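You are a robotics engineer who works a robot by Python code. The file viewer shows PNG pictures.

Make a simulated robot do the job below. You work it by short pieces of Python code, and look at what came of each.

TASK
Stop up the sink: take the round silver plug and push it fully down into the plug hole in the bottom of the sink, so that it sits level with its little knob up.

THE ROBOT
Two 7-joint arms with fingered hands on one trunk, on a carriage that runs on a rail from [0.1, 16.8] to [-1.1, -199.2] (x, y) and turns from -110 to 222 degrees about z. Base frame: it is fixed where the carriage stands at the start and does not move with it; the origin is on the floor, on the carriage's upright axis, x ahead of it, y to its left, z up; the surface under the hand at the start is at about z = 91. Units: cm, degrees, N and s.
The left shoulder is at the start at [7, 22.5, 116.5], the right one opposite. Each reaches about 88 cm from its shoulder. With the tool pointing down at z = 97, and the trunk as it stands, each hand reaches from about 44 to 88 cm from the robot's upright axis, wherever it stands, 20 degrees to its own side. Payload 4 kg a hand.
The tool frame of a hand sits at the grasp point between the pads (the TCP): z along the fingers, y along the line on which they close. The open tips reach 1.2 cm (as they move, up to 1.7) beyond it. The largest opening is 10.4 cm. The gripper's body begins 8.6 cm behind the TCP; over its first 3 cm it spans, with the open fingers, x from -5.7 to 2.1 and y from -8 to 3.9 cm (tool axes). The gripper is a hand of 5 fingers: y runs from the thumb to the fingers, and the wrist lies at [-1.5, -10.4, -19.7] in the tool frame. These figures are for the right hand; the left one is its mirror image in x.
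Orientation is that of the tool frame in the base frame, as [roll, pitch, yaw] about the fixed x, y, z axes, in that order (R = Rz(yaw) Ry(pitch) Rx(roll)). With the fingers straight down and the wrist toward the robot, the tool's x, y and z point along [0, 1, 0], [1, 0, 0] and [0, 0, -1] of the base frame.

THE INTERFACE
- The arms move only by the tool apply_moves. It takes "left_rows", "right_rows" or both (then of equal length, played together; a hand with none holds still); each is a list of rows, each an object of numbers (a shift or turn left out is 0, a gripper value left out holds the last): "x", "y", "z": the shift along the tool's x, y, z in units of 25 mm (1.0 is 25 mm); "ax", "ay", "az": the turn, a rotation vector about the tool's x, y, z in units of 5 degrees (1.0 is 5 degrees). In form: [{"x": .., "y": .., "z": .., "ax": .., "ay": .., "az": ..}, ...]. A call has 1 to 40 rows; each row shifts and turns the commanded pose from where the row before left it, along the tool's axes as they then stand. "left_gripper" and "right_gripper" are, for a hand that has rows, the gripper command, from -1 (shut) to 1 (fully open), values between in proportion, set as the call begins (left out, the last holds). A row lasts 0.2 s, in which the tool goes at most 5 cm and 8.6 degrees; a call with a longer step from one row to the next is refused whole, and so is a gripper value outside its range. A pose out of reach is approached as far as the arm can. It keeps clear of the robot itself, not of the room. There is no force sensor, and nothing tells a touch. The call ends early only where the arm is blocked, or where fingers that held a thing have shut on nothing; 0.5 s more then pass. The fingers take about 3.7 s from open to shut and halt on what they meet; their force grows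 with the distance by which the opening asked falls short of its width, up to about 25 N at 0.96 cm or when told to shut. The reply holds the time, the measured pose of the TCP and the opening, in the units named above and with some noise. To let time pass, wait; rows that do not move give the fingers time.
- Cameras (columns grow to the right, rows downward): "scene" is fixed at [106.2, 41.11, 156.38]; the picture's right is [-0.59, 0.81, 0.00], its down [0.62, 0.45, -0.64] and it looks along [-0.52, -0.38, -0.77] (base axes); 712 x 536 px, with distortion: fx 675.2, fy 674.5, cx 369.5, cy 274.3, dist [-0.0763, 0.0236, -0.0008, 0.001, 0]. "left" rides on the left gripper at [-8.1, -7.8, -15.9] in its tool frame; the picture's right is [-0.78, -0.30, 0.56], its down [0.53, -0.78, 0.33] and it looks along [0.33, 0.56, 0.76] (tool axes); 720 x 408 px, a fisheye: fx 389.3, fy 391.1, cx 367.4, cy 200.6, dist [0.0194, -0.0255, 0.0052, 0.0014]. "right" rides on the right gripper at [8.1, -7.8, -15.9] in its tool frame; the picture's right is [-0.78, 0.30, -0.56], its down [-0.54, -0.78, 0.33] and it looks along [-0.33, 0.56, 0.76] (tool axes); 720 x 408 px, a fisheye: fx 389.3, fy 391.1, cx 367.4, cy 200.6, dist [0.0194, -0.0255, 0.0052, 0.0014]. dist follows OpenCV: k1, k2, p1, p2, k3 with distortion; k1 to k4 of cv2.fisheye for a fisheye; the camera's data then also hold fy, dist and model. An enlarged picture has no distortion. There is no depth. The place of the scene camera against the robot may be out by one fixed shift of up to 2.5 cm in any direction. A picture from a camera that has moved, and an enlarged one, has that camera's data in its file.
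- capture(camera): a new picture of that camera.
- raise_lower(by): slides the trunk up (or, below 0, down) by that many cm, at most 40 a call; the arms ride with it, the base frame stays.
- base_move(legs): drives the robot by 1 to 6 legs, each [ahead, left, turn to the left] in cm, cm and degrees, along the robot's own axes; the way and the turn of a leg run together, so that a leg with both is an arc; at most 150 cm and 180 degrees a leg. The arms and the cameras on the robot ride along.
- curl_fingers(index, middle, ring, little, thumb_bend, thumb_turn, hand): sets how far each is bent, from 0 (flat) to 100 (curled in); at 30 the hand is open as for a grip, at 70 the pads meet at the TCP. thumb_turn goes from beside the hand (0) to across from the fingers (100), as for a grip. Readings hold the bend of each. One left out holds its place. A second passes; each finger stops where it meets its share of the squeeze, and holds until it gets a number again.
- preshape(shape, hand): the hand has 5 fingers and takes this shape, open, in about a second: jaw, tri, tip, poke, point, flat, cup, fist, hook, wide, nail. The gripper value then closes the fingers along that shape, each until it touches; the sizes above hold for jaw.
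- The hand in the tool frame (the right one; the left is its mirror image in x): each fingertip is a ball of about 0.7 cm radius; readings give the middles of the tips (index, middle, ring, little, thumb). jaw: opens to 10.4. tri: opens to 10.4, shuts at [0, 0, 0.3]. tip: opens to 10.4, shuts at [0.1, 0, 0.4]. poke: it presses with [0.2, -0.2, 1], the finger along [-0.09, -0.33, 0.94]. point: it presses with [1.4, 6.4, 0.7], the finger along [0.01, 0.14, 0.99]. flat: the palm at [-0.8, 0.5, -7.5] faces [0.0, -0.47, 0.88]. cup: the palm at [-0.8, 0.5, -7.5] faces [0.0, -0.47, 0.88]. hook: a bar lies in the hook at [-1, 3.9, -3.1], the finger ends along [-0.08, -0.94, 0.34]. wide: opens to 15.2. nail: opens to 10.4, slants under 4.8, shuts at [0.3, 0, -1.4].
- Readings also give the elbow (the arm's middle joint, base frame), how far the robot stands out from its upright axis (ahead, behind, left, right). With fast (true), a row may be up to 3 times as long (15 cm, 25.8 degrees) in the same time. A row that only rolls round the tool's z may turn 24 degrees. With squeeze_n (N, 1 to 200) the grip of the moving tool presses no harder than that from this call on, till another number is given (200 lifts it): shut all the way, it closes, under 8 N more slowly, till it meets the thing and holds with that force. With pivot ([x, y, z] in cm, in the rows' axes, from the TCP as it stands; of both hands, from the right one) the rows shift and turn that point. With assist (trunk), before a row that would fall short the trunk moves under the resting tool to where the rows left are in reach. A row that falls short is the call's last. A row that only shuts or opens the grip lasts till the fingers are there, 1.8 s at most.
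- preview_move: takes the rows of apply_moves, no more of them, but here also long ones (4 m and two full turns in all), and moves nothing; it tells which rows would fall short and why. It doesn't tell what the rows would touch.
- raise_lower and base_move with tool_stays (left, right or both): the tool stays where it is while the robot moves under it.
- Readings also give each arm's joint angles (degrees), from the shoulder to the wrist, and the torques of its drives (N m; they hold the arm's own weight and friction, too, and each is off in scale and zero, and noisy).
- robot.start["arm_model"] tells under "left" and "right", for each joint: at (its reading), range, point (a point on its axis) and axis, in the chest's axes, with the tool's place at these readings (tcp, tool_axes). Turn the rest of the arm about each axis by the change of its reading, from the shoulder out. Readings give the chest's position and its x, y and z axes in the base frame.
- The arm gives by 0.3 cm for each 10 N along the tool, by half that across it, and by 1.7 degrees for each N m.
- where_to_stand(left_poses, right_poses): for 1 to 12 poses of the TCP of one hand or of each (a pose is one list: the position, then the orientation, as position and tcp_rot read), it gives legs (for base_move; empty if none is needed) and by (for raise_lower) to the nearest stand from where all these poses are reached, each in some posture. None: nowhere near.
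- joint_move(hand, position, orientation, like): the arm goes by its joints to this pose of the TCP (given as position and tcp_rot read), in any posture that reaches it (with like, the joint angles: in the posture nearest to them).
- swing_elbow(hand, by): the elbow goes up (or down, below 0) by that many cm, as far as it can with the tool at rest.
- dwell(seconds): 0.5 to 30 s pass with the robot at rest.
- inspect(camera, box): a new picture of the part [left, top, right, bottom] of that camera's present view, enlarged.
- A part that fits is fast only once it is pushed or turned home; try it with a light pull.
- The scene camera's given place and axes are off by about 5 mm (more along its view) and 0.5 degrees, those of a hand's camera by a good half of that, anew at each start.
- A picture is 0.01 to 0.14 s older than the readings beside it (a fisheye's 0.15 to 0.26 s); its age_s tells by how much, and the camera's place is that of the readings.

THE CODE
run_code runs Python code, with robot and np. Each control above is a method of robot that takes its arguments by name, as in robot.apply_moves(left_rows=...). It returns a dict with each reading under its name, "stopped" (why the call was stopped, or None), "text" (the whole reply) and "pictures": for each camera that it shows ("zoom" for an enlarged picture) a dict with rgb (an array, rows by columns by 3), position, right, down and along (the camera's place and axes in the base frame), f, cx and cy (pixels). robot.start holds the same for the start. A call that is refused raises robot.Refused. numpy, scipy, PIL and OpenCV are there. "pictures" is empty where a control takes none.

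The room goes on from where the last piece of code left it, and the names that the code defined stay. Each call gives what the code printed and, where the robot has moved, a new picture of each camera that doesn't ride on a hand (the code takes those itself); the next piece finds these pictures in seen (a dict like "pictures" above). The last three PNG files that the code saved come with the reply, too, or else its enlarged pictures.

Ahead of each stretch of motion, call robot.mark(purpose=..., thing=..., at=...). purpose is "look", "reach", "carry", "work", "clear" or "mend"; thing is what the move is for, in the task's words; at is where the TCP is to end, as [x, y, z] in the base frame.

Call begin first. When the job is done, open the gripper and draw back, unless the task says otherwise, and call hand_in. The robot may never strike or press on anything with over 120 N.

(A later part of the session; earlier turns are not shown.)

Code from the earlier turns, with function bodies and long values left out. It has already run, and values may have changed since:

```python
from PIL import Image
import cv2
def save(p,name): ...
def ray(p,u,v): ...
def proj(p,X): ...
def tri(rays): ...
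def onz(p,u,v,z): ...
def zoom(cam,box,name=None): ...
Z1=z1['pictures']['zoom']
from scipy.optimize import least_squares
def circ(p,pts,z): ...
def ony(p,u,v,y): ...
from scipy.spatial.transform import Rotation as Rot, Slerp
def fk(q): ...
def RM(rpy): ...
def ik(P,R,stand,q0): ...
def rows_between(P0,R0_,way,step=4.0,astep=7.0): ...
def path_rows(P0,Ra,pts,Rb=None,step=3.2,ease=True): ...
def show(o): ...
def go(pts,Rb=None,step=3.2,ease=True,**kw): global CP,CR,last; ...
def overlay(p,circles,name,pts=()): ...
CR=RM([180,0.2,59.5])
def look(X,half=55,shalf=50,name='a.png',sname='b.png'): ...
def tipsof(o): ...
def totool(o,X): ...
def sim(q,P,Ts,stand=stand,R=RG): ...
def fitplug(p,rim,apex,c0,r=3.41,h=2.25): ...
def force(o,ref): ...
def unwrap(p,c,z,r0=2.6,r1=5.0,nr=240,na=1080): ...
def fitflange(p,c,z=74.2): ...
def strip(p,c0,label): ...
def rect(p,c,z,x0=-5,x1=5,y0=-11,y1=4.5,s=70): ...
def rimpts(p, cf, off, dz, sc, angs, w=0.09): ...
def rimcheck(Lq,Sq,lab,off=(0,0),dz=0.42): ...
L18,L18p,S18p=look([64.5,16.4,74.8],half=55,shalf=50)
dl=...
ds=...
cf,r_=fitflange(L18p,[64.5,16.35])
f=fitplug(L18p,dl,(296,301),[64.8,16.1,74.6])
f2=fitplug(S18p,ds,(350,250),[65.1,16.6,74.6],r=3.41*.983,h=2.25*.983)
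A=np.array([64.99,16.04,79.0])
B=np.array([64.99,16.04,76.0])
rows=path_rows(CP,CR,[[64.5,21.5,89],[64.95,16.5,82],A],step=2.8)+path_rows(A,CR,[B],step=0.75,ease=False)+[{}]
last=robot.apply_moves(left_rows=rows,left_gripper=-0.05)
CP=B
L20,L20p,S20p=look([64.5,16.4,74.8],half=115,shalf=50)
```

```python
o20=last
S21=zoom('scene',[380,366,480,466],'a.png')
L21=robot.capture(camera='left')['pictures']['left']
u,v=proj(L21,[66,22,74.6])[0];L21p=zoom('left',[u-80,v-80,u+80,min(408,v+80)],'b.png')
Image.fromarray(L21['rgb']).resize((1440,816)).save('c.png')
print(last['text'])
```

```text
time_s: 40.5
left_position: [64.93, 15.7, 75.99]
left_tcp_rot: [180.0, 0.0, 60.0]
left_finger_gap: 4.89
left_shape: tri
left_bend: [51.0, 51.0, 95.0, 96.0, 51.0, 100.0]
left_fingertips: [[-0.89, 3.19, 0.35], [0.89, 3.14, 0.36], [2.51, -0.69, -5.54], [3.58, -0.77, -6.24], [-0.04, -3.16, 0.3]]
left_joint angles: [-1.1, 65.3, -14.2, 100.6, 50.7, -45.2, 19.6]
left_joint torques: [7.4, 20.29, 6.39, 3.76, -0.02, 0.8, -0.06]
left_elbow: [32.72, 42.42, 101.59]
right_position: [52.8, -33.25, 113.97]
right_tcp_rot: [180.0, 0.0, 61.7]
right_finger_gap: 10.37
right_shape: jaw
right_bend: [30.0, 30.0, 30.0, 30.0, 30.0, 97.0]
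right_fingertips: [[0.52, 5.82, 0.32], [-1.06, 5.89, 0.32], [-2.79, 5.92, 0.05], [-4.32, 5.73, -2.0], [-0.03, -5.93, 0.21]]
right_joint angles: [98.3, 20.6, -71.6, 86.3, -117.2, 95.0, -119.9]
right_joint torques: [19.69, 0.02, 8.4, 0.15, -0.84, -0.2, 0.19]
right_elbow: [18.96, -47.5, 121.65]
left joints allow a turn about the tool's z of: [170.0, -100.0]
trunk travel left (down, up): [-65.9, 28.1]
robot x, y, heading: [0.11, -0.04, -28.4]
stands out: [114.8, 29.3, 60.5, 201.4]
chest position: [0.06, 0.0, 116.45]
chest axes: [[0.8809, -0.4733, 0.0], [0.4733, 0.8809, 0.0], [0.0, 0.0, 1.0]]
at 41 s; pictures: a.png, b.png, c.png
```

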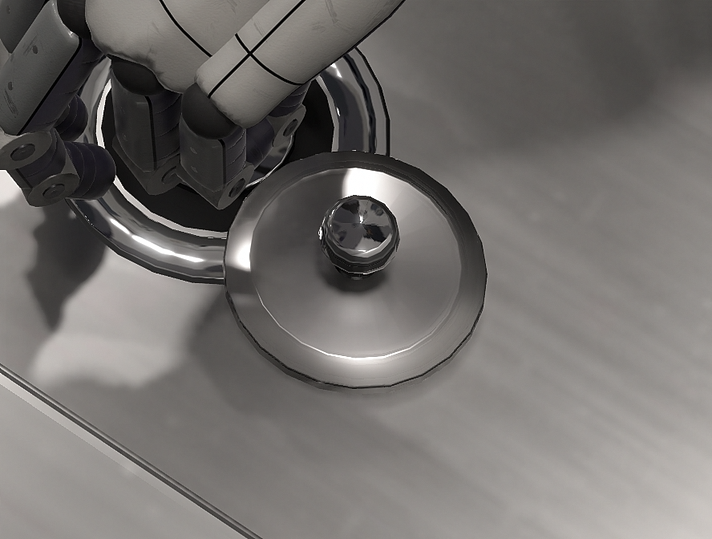

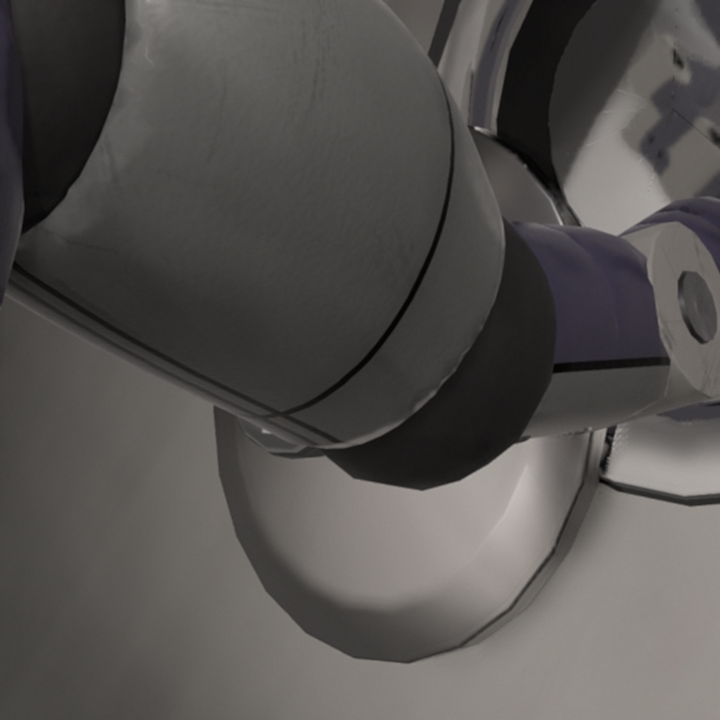

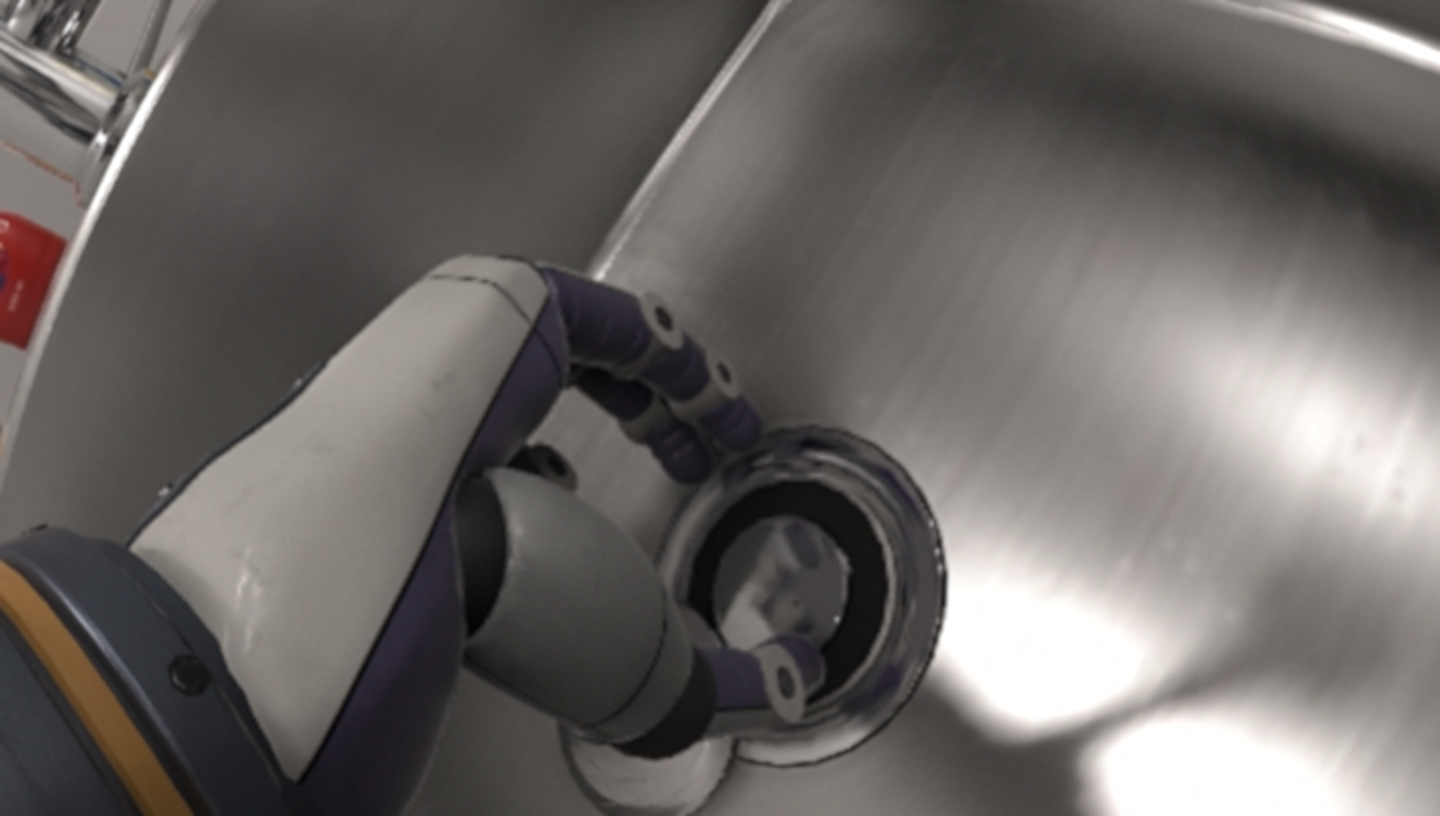

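```python
ds=[(355,152),(392,158),(428,175),(460,202),(481,238),(487,275),(481,312),(460,345),(428,371),(392,385),(352,388),(310,380),(272,358),(243,328),(226,290),(224,255),(237,215),(262,185),(295,163),(325,154)]
dl=[(214,410),(219,470),(235,530),(265,585),(305,631),(355,658),(408,662),(460,645),(510,608),(553,550),(583,485),(592,432),(480,129),(520,155),(555,195),(573,222)]
fs=fitplug(S21,ds,(359,220),[66,22,74.6],r=3.41*.983,h=2.25*.983);print(fs)
fl=fitplug(L21p,dl,None,[66,22,74.6]);print(fl)
cf,r_=fitflange(L20p,[64.5,16.3]);print(cf,r_)
# joint fit, each camera registered on the flange (centre 0,0,0; radius 4.58)
def reg(p,cf,r_):
    q=dict(p);q['position']=(np.array(p['position'])-[cf[0],cf[1],74.2])*4.58/r_;return q
def jointfit(obs,c0,r=3.40,h=2.25):
    def f(x):
        n=np.array([x[3],x[4],1.]);n/=np.linalg.norm(n);c=x[:3];res=[]
        for p,rim,apex in obs:
            for u,v in rim:
                o_,d=ray(p,u,v);X=o_+d*((c-o_)@n)/(d@n);res.append(np.linalg.norm(X-c)-r)
            if apex is not None:
                o_,d=ray(p,*apex);res+=list(2*np.cross(c+h*n-o_,d))
        return res
    s=least_squares(f,[*c0,0,0]);return s.x[:3],np.degrees(np.arctan(s.x[3:])),np.abs(s.fun).max()
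print(jointfit([(reg(S21,[64.88,16.87],4.499),ds,(359,220)),(reg(L21p,cf,r_),dl,None)],[1.5,5.6,0.4]))
```

```text
(array([66.35, 22.08, 74.63]), array([-0.81, -2.58]), np.float64(0.05785086864577238))
(array([66.14, 21.53, 74.59]), array([ 0.63, -0.48]), np.float64(0.04357438230088162))
[64.62 16.3 ] 4.598861681155145
(array([1.48, 5.24, 0.37]), array([-0.14, -0.88]), np.float64(0.14323564890311502))
at 41 s; pictures: none, as the robot has not moved
```

```python
G=CP+[1.22,5.67,0.15]
robot.mark(purpose='mend',thing='round silver plug, take it again by its knob',at=[float(x) for x in G])
rows=path_rows(CP,CR,[CP+[0.05,0.2,1.3],CP+[0.6,2.8,2.0],G+[-0.05,-0.2,1.3],G],step=0.9)+[{}]
last=robot.apply_moves(left_rows=rows);CP=G;show(last)
o22=last
L22,L22p,S22p=look([66.1,21.5,75.2],half=100,shalf=55)
```

```text
stopped None
time_s 43.2
left_position [66.05, 21.51, 76.11]
left_tcp_rot [180.0, 0.0, 60.0]
left_finger_gap 4.89
left_bend [51.0, 51.0, 95.0, 96.0, 51.0, 100.0]
left_fingertips [[-0.89, 3.19, 0.35], [0.89, 3.14, 0.36], [2.51, -0.69, -5.54], [3.58, -0.77, -6.24], [-0.04, -3.16, 0.3]]
left_joint angles [-9.4, 72.8, -9.9, 95.7, 63.3, -36.4, 11.2]
left_joint torques [6.44, 22.77, 6.89, 2.4, 0.16, 0.81, -0.1]
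left_elbow [32.12, 45.02, 105.86]
robot x, y, heading [0.11, -0.04, -28.4]
chest position [0.07, 0.01, 116.45]
at 43 s; pictures: scene, a.png, b.png
```

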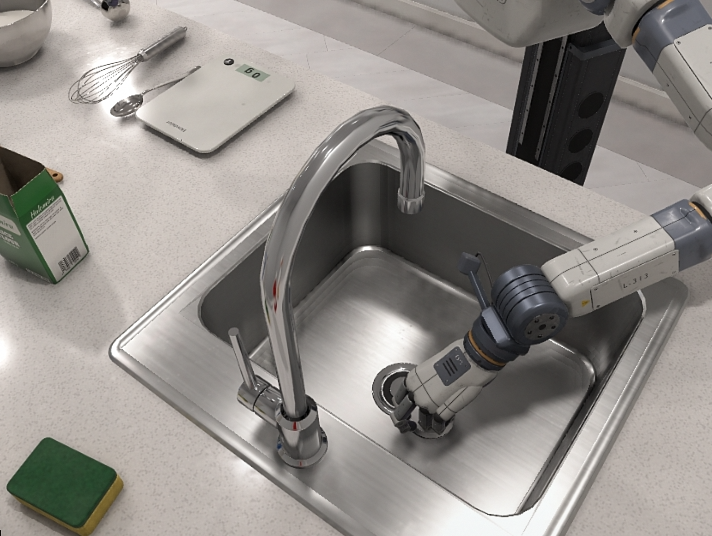

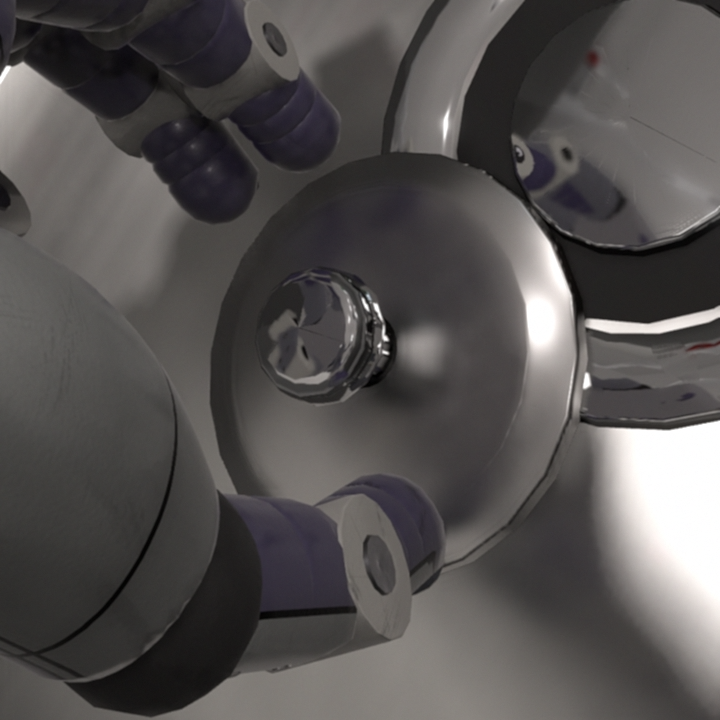

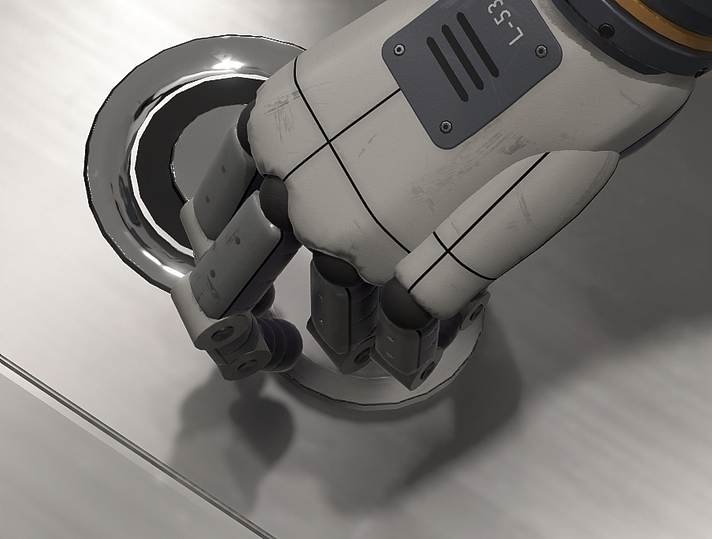

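```python
d22=[(390,153),(440,155),(487,174),(528,205),(558,250),(574,305),(577,365),(567,425),(543,480),(507,527),(463,561),(232,480),(215,430),(210,375),(218,318),(238,265),(270,217),(305,186),(345,165)]
f22=fitplug(L22p,d22,(300,329),[66,21.5,74.5]);print(f22,totool(o22,f22[0]))
h22=[(384,150),(390,100),(407,50),(435,3),(600,424),(660,429),(715,425)]
b22=[(457,150),(466,100),(490,48),(520,10),(590,318),(645,323),(705,312)]
for z in (74.0,74.2,74.4):print(z,circ(L22p,h22,z),circ(L22p,b22,z))
u,v=proj(L22,[64.2,18.8,74.4])[0];zoom('left',[u-60,v-60,u+60,v+60],'a.png');
```

```text
(array([66.07, 21.66, 74.26]), array([0.05, 0.53]), np.float64(0.023349809217602324)) [ 0.14 -0.06  1.85]
74.0 (array([64.4 , 16.33,  4.62]), np.float64(0.027307811758110923)) (array([64.46, 16.46,  3.05]), np.float64(0.019923492636133577))
74.2 (array([64.3 , 16.35,  4.57]), np.float64(0.02700656724386974)) (array([64.36, 16.48,  3.01]), np.float64(0.01970370780799824))
74.4 (array([64.2 , 16.38,  4.51]), np.float64(0.026705322907553786)) (array([64.26, 16.5 ,  2.98]), np.float64(0.019483922987355573))
at 43 s; pictures: a.png
```

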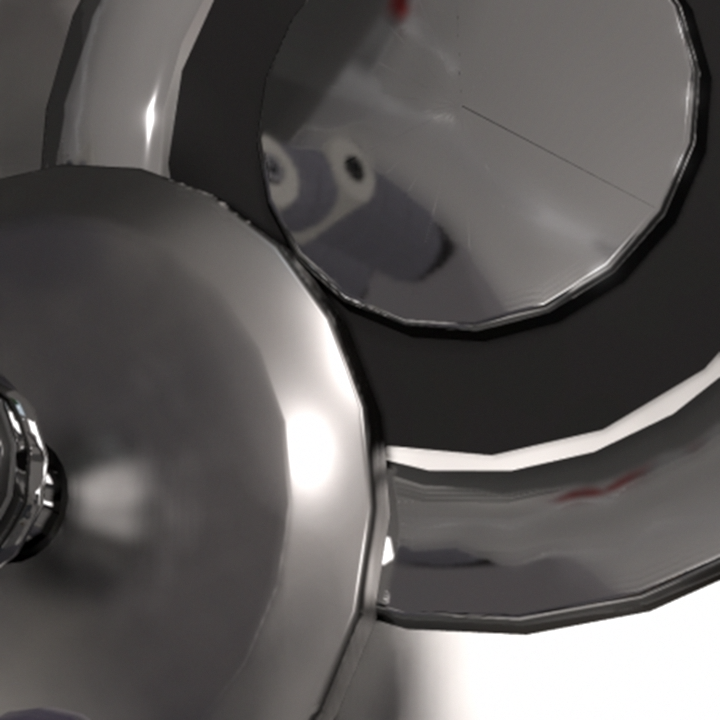

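```python
u,v=proj(L22,[65,18.5,74.4])[0];W22=zoom('left',[u-135,v-135,u+135,v+135],'a.png')
u,v=proj(L22,[64.35,16.35,74.4])[0];F22=zoom('left',[u-95,v-95,u+95,v+95],'b.png')
cf,r_=fitflange(F22,[64.33,16.35]);print(cf,r_)
Sr=reg(S21,[64.88,16.87],4.499)
print(jointfit([(Sr,ds,(359,220)),(reg(L22p,cf,r_),d22,(300,329))],[1.5,5.3,0.4]))
print('apex now',tri([ray(Sr,359,220),ray(reg(L22p,cf,r_),300,329)]))
cf18,r18=fitflange(L18p,[64.5,16.35])
print('apex at 18',tri([ray(reg(S18p,[64.88,16.87],4.499),350,250),ray(reg(L18p,cf18,r18),296,301)]))
def rimcheck2(Lq,cf,r_,Sq,lab,off=(0,0),dz=0.42):
    tiles=[]
    for p,c,sc in ((Lq,cf,r_/4.58),(Sq,np.array([64.88,16.87]),4.499/4.58)):
        q=reg(p,c,sc*4.58)
        U=unwrap(q,off,dz,3.41-0.4,3.41+0.4,160,1080);U=(255*(U/255.)**0.6).astype('u1')
        for x in range(0,1080,30): cv2.line(U,(x,80),(x+5,80),(255,0,0),1)
        cv2.putText(U,lab,(5,152),0,0.6,(255,255,0),2);tiles.append(U)
    return np.vstack(tiles)
jf=jointfit([(Sr,ds,None),(reg(L22p,cf,r_),d22,(300,329))],[1.5,5.3,0.4]);print(jf)
Image.fromarray(np.vstack([rimcheck2(L22p,cf,r_,S21,'22',jf[0][:2],jf[0][2]),strip(F22,cf,'F22')])).save('c.png')
```

```text
[64.36 16.43] 4.5269353527511065
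(array([1.49, 5.27, 0.42]), array([-0.1 , -0.78]), np.float64(0.12305829160671067))
apex now (array([1.46, 5.22, 2.76]), [0.02, 0.02])
apex at 18 (array([ 0.34, -0.21,  2.73]), [0.04, 0.04])
(array([1.51, 5.27, 0.41]), array([ 0.18, -0.34]), np.float64(0.09631383352996092))
F22 [64.36 16.43] 4.528 cam dir 167.0 tan 0.51
at 43 s; pictures: a.png, b.png, c.png
```

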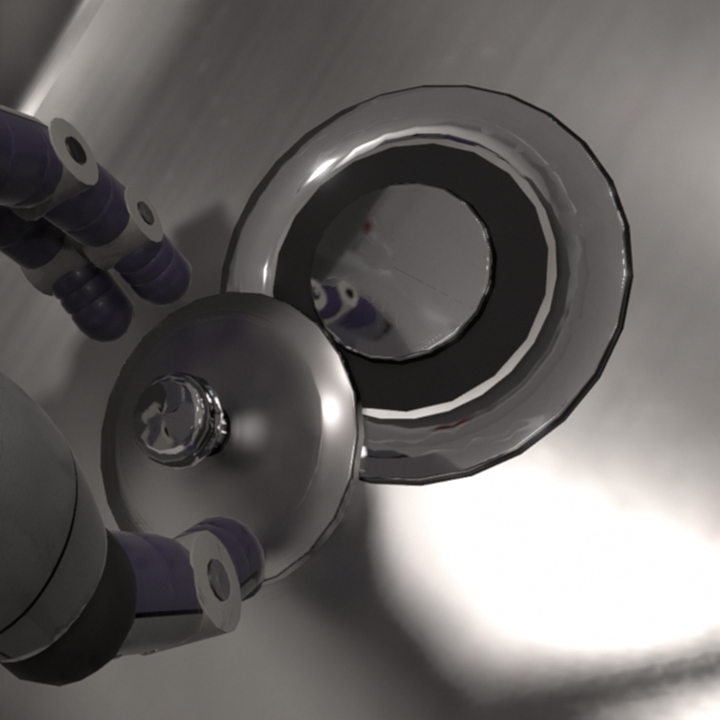

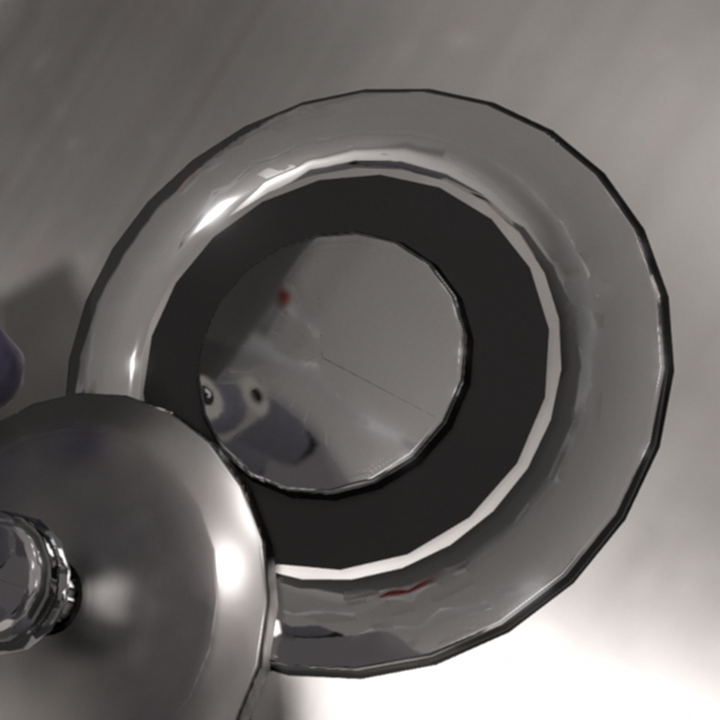

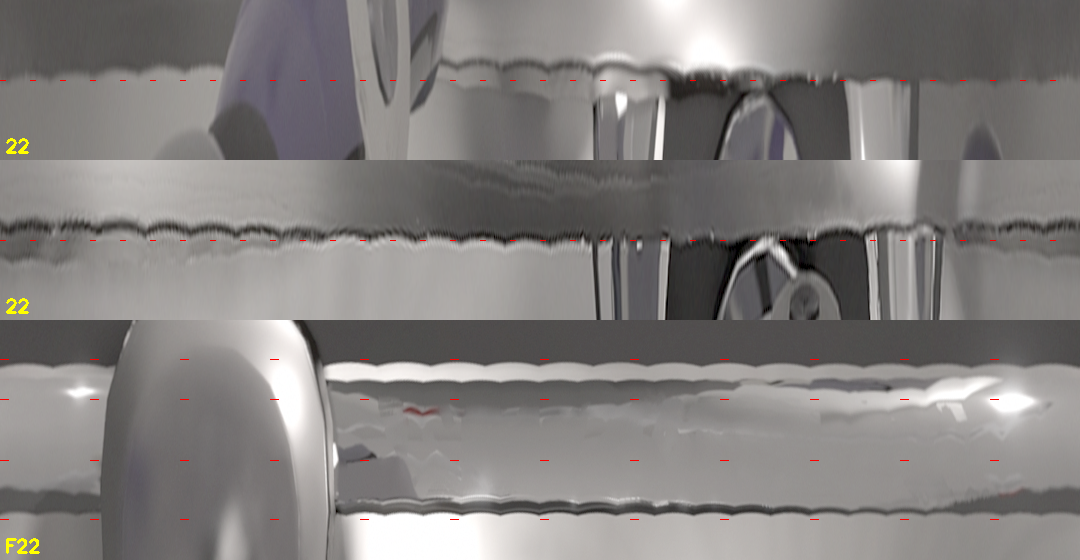

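```python
G=CP+[0,0,0.2]
last=robot.apply_moves(left_rows=path_rows(CP,CR,[G],ease=False),left_gripper=-0.35);CP=G
last=robot.apply_moves(left_rows=[{}],left_gripper=-1,squeeze_n=10);show(last)
o23=last
L23,L23p,S23p=look([66.1,21.5,75.2],half=100,shalf=55)
```

```text
stopped None
time_s 45.6
left_position [66.17, 21.62, 76.36]
left_tcp_rot [179.9, 0.0, 60.0]
left_finger_gap 1.05
left_bend [65.0, 66.0, 98.0, 99.0, 66.0, 100.0]
left_fingertips [[-0.9, 1.34, 0.44], [0.79, 1.26, 0.4], [2.49, -0.78, -6.01], [3.63, -0.65, -6.56], [0.0, -1.47, 0.25]]
left_joint angles [-9.6, 73.2, -9.6, 95.9, 63.5, -36.4, 11.4]
left_joint torques [6.33, 21.7, 6.26, 2.9, 0.06, 0.69, -0.04]
left_elbow [32.49, 45.2, 105.94]
robot x, y, heading [0.11, -0.04, -28.4]
chest position [0.07, 0.0, 116.45]
at 46 s; pictures: scene, a.png, b.png
```

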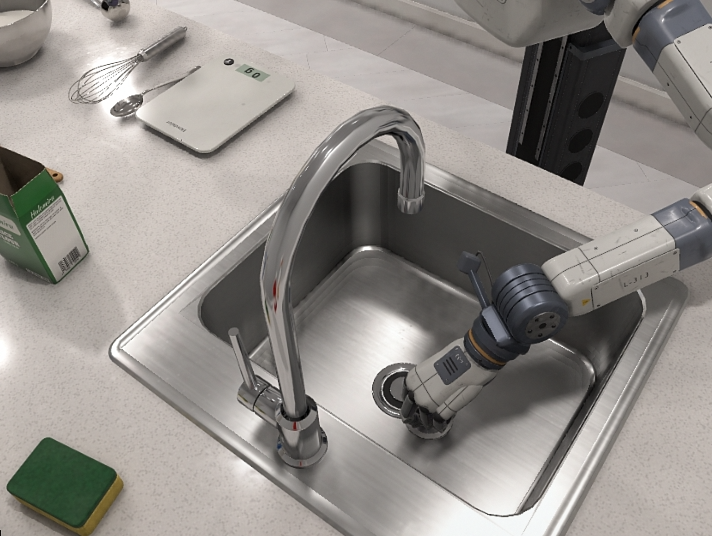

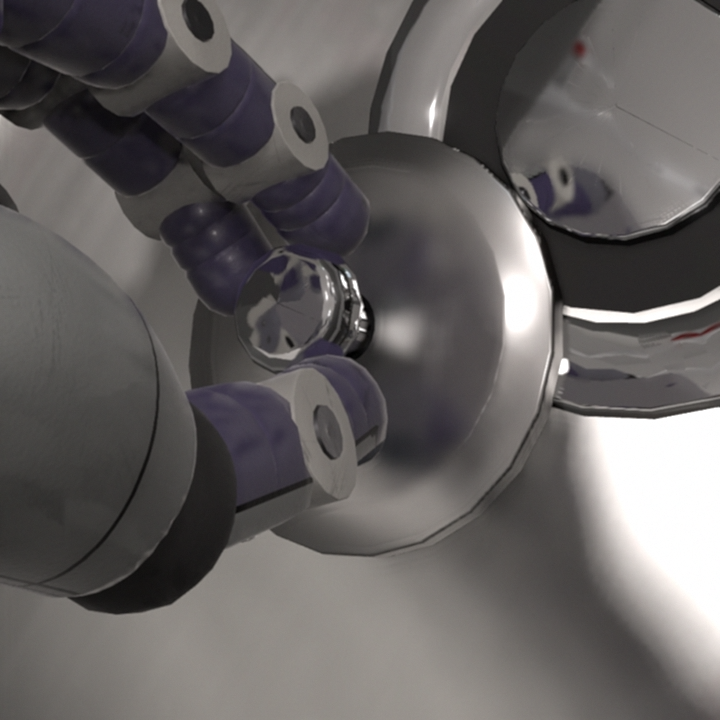

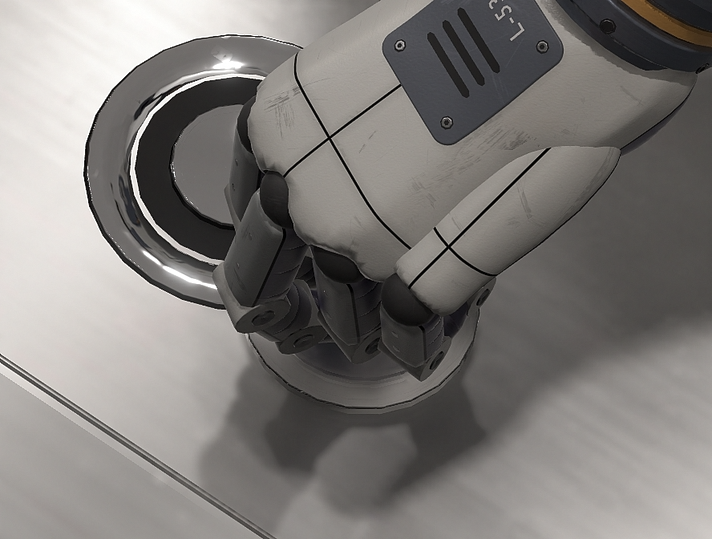

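```python
print(CP)
ZF=CP[2]
T=np.array([CP[0]-1.55,CP[1]-5.27,ZF+1.0])
robot.mark(purpose='mend',thing='round silver plug, carry it back into the plug hole',at=[float(T[0]),float(T[1]),float(ZF)])
rows=path_rows(CP,CR,[CP+[0,0,2.2],[(CP[0]+T[0])/2,(CP[1]+T[1])/2,ZF+4.5],T+[0,0,2.0],T],step=1.0)+[{}]
last=robot.apply_moves(left_rows=rows);CP=T;show(last)
o24=last
L24,L24p,S24p=look([64.5,16.4,74.8],half=115,shalf=50)
cf,r_=fitflange(L24p,[64.5,16.35]);print(cf,r_)
Image.fromarray(np.vstack([rimcheck2(L24p,cf,r_,S24p,'24',(0,0),1.42),strip(L24p,cf,'L24')])).save('c.png')
```

```text
[66.21 21.71 76.35]
stopped None
time_s 48.5
left_position [64.58, 16.17, 77.34]
left_tcp_rot [180.0, 0.0, 60.0]
left_finger_gap 1.21
left_bend [65.0, 67.0, 100.0, 100.0, 65.0, 100.0]
left_fingertips [[-0.9, 1.34, 0.44], [0.94, 1.22, 0.32], [2.52, -0.37, -6.57], [3.69, -0.53, -6.96], [0.0, -1.47, 0.25]]
left_joint angles [-3.0, 68.3, -12.8, 102.6, 52.3, -44.8, 21.0]
left_joint torques [7.76, 20.42, 6.46, 3.33, -0.21, 0.8, -0.06]
left_elbow [32.79, 43.56, 103.19]
robot x, y, heading [0.11, -0.04, -28.4]
chest position [0.08, 0.0, 116.45]
[64.48 16.32] 4.52682351035419
L24 [64.48 16.32] 4.527 cam dir -163.0 tan 0.58
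at 49 s; pictures: scene, a.png, b.png, c.png
```

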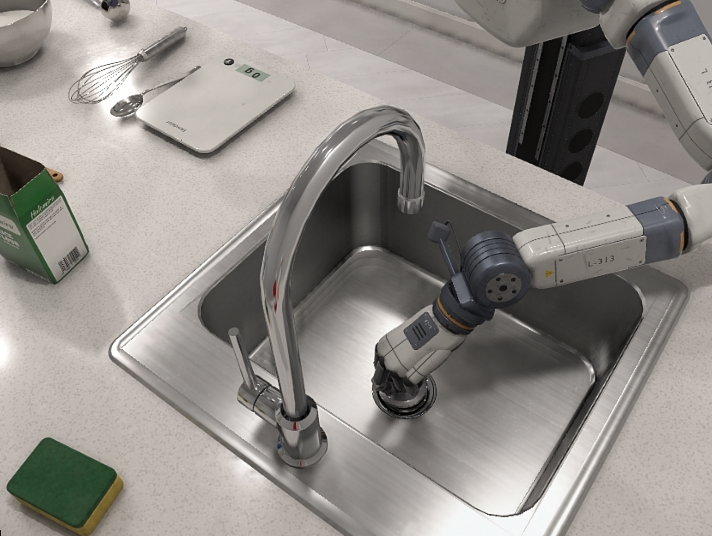

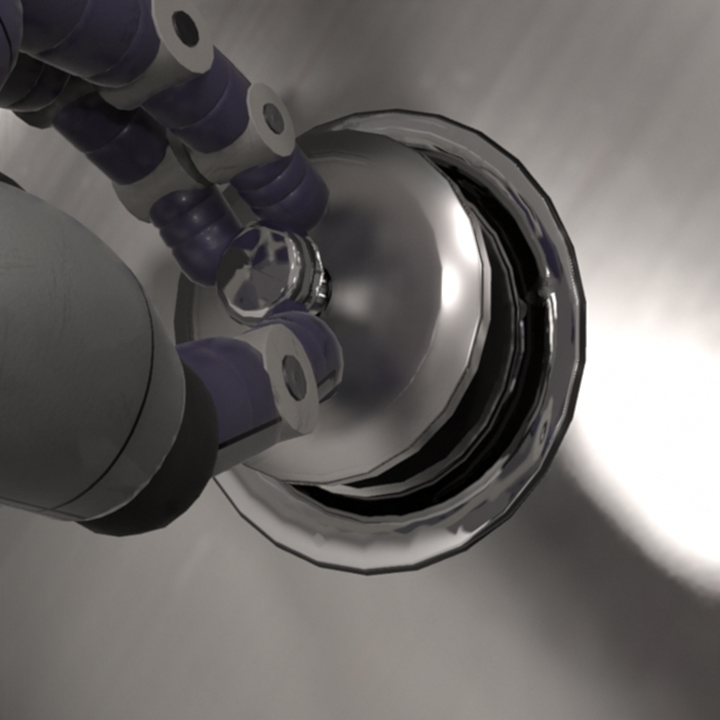

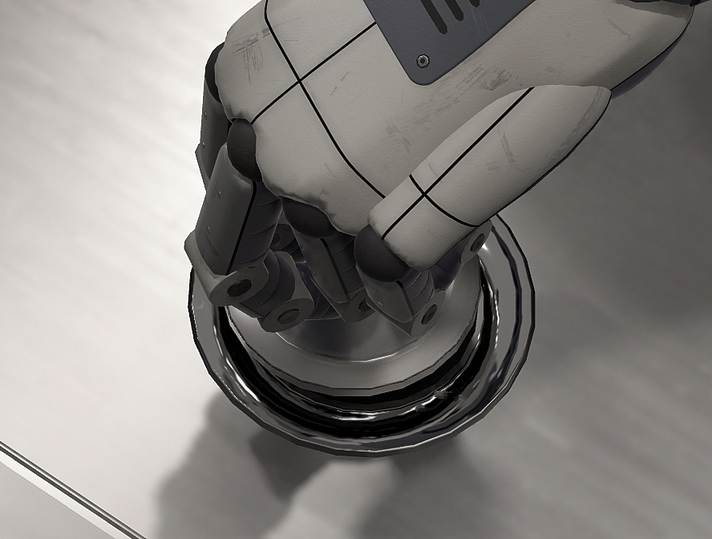

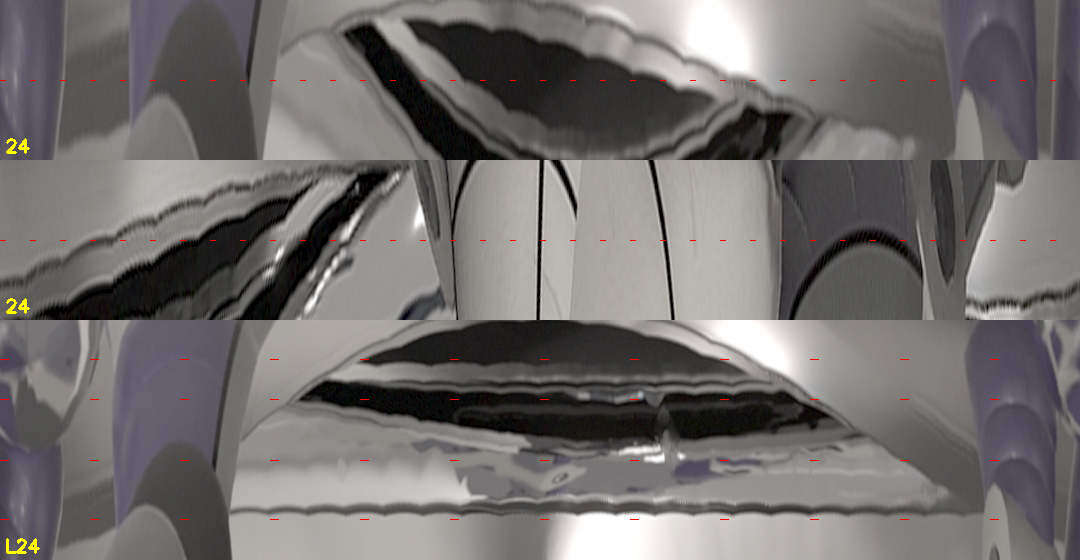

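```python
d23=[(367,132),(415,134),(462,152),(502,183),(532,226),(550,280),(555,340),(547,400),(525,458),(488,508),(440,538),(385,553),(325,553),(275,533),(190,380),(190,335),(198,303)]
f23=fitplug(L23p,d23,(277,303),[66,21.5,74.5]);print(f23,totool(o23,f23[0]))
d24=[(335,130),(375,134),(412,150),(445,180),(470,220),(483,265),(484,312),(474,362),(452,408),(418,447),(375,473),(335,484),(290,482),(250,468),(175,330),(176,295),(183,272)]
f24=fitplug(L24p,d24,(251,267),[64.6,16.2,75.5]);print(f24,totool(o24,f24[0]))
s24=[(226,296),(235,330),(258,357),(288,376),(325,387),(365,388),(405,378),(440,357),(465,328),(478,295),(480,262)]
print(jointfit([(reg(S24p,[64.88,16.87],4.499),s24,None),(reg(L24p,cf,r_),d24,(251,267))],[0.3,-0.2,1.4],h=2.31))
print('F',force(o24,o20))
```

```text
(array([66.29, 21.52, 74.72]), array([0.59, 0.06]), np.float64(0.09392135758708742)) [-0.02  0.15  1.64]
(array([64.8 , 16.18, 75.62]), array([ 1.27, -2.48]), np.float64(0.0627367270513175)) [0.12 0.19 1.72]
(array([ 0.28, -0.18,  1.52]), array([ 0.45, -2.73]), np.float64(0.08342088558867067))
F [ 1.54 -0.03 -0.75]
at 49 s; pictures: none, as the robot has not moved
```

```python
R2=Rot.from_rotvec([-0.045,-0.014,0]).as_matrix()@CR
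T=CP+[-0.30,0.28,-0.45]
rows=path_rows(CP,CR,[T],R2,step=0.25,ease=False)+[{}]
last=robot.apply_moves(left_rows=rows);CP=T;CR=R2;show(last)
o25=last
L25,L25p,S25p=look([64.5,16.4,74.8],half=115,shalf=50)
cf,r_=fitflange(L25p,[64.5,16.35]);print(cf,r_)
Image.fromarray(np.vstack([rimcheck2(L25p,cf,r_,S25p,'25',(0,0),1.05),strip(L25p,cf,'L25')])).save('c.png')
```

```text
stopped None
time_s 49.4
left_position [64.19, 16.52, 76.9]
left_tcp_rot [178.3, 1.9, 60.0]
left_finger_gap 1.21
left_bend [65.0, 67.0, 100.0, 100.0, 65.0, 100.0]
left_fingertips [[-0.9, 1.34, 0.44], [0.94, 1.22, 0.32], [2.52, -0.37, -6.57], [3.69, -0.53, -6.96], [0.0, -1.47, 0.25]]
left_joint angles [-7.2, 69.3, -10.8, 102.4, 54.1, -39.9, 20.8]
left_joint torques [6.67, 20.98, 6.92, 3.43, 0.01, 0.86, -0.06]
left_elbow [32.1, 44.06, 103.72]
robot x, y, heading [0.11, -0.04, -28.4]
chest position [0.07, 0.0, 116.45]
[64.59 16.43] 4.577893982157295
L25 [64.58 16.43] 4.577 cam dir -168.0 tan 0.61
at 49 s; pictures: scene, a.png, b.png, c.png
```

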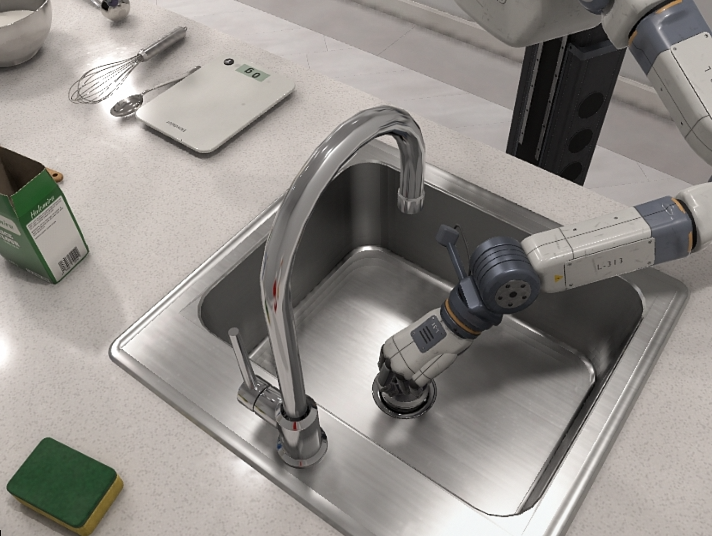

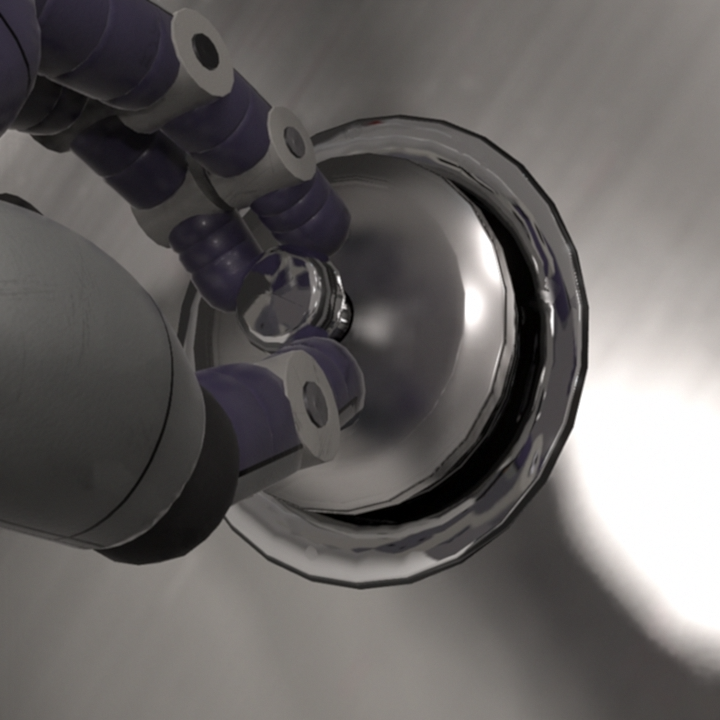

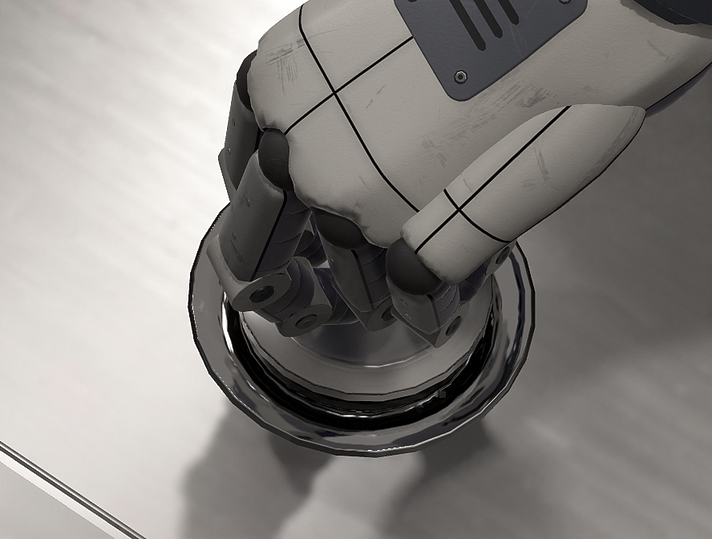

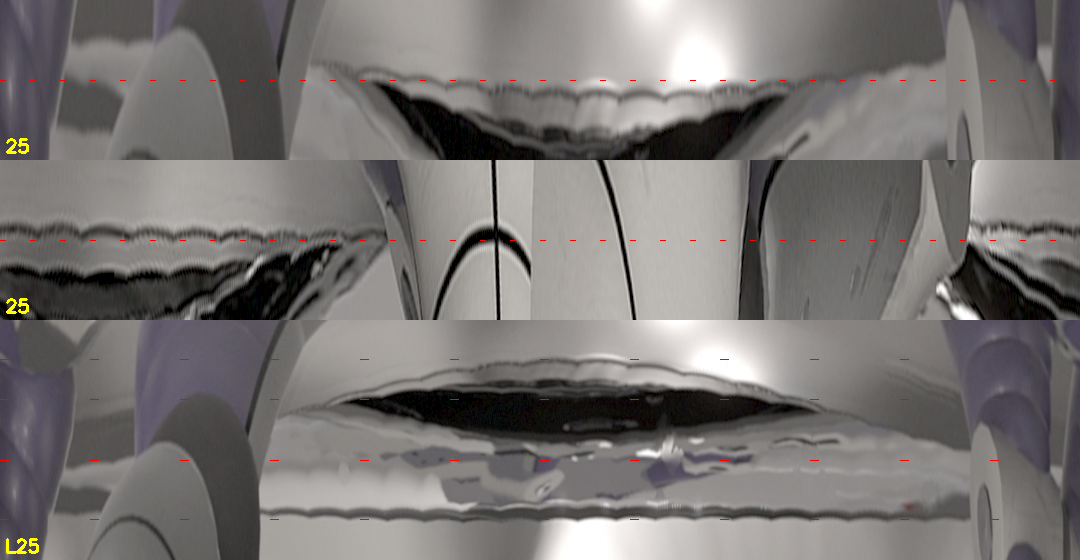

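```python
T=CP+[0.07,0.035,-0.42]
robot.mark(purpose='work',thing='round silver plug, press it home in the plug hole',at=[float(T[0]),float(T[1]),76.3])
def stepto(T,lab,dz,step=0.15,**kw):
    global CP,last,cf,r_
    T=np.array(T,float)
    last=robot.apply_moves(left_rows=path_rows(CP,CR,[T],step=step,ease=False)+[{}],**kw);CP=T;show(last)
    print('cmd',CP,'F',force(last,o25))
    return check(lab,dz)
H={}
def check(lab,dz=0.42,half=115):
    L,Lq,Sq=look([64.5,16.4,74.8],half=half,shalf=50)
    cf,r_=fitflange(Lq,[64.55,16.4]);print(cf,r_)
    H[lab]=(last,Lq,Sq,rimcheck2(Lq,cf,r_,Sq,lab,(0,0),dz))
    Image.fromarray(np.vstack([h[3] for h in list(H.values())[-3:]])).save('c.png')
stepto(T,'26 dz.55',0.55)
```

```text
stopped None
time_s 50.3
left_position [64.42, 16.72, 76.5]
left_tcp_rot [178.3, 1.8, 60.0]
left_finger_gap 1.25
left_bend [66.0, 67.0, 100.0, 100.0, 65.0, 100.0]
left_fingertips [[-0.9, 1.34, 0.44], [0.94, 1.22, 0.32], [2.52, -0.37, -6.57], [3.69, -0.53, -6.96], [0.0, -1.47, 0.25]]
left_joint angles [-6.6, 68.8, -11.4, 101.7, 54.1, -39.8, 20.2]
left_joint torques [7.55, 19.99, 6.62, 3.54, 0.04, 0.85, -0.09]
left_elbow [32.24, 43.99, 103.52]
robot x, y, heading [0.11, -0.04, -28.4]
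chest position [0.07, 0.0, 116.45]
cmd [64.43 16.76 76.48] F [ 2.97 -2.99 -2.66]
[64.56 16.44] 4.561427734668255
at 50 s; pictures: scene, a.png, b.png, c.png
```

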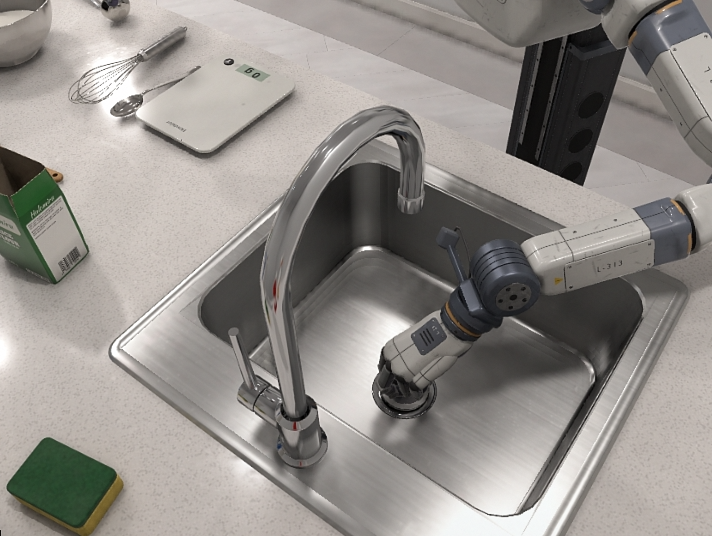

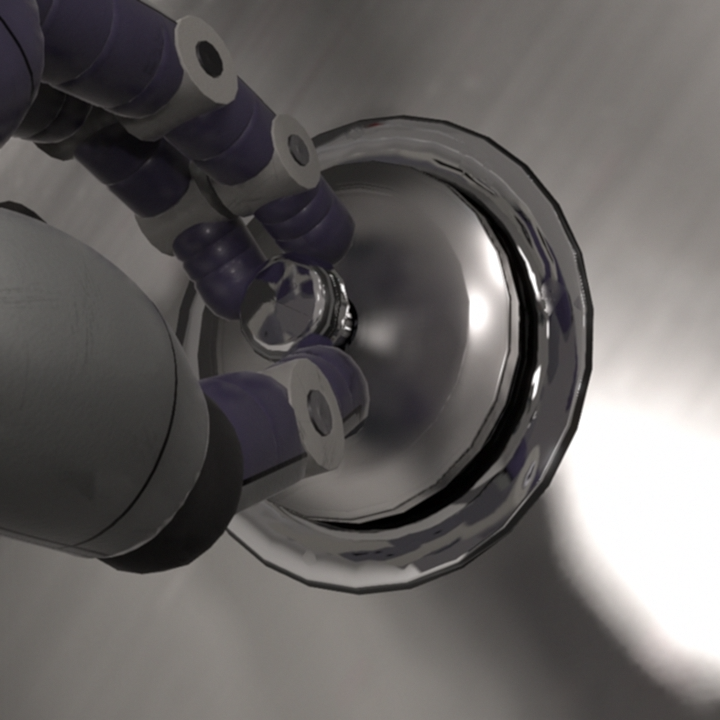

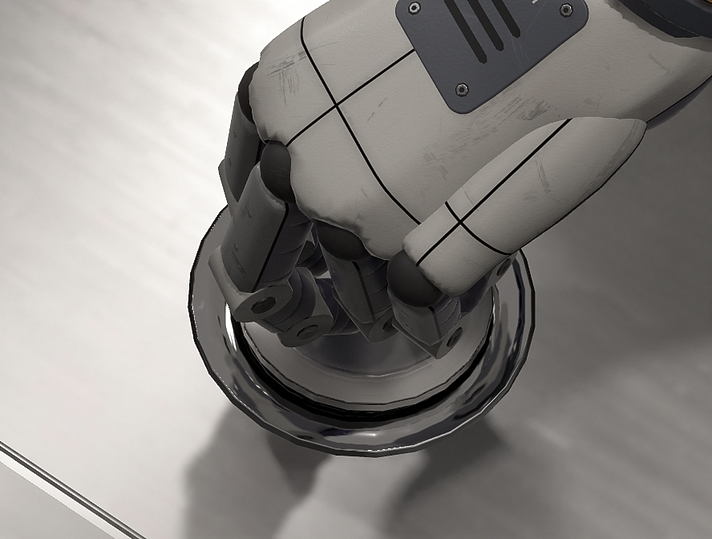

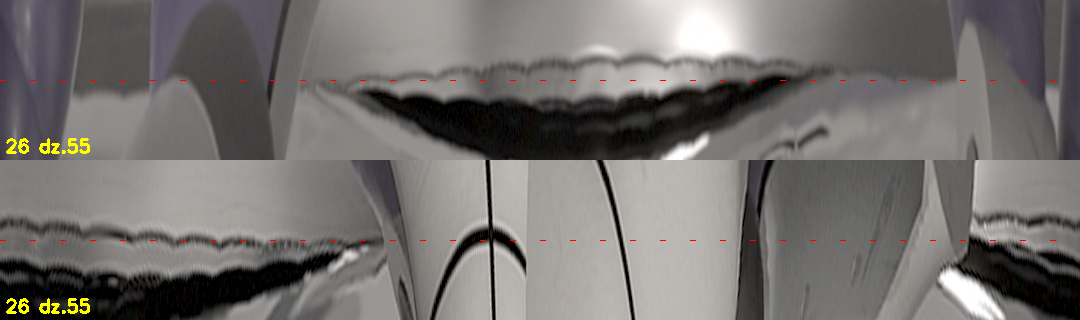

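```python
stepto(CP+[0,-0.04,-0.3],'27 dz.42',0.42)
```

```text
stopped None
time_s 51.4
left_position [64.39, 16.54, 76.22]
left_tcp_rot [178.3, 1.8, 60.0]
left_finger_gap 1.31
left_bend [66.0, 67.0, 100.0, 100.0, 65.0, 100.0]
left_fingertips [[-0.9, 1.34, 0.44], [0.94, 1.22, 0.32], [2.52, -0.37, -6.57], [3.69, -0.53, -6.96], [0.0, -1.47, 0.25]]
left_joint angles [-6.4, 68.4, -11.7, 101.4, 53.7, -39.8, 20.1]
left_joint torques [7.01, 18.74, 5.71, 3.23, -0.12, 0.55, 0.0]
left_elbow [31.99, 43.97, 103.4]
robot x, y, heading [0.11, -0.04, -28.4]
chest position [0.04, 0.0, 116.45]
cmd [64.43 16.72 76.18] F [ 4.9  -4.83 -6.69]
[64.66 16.43] 4.600772847999594
at 51 s; pictures: scene, a.png, b.png, c.png
```

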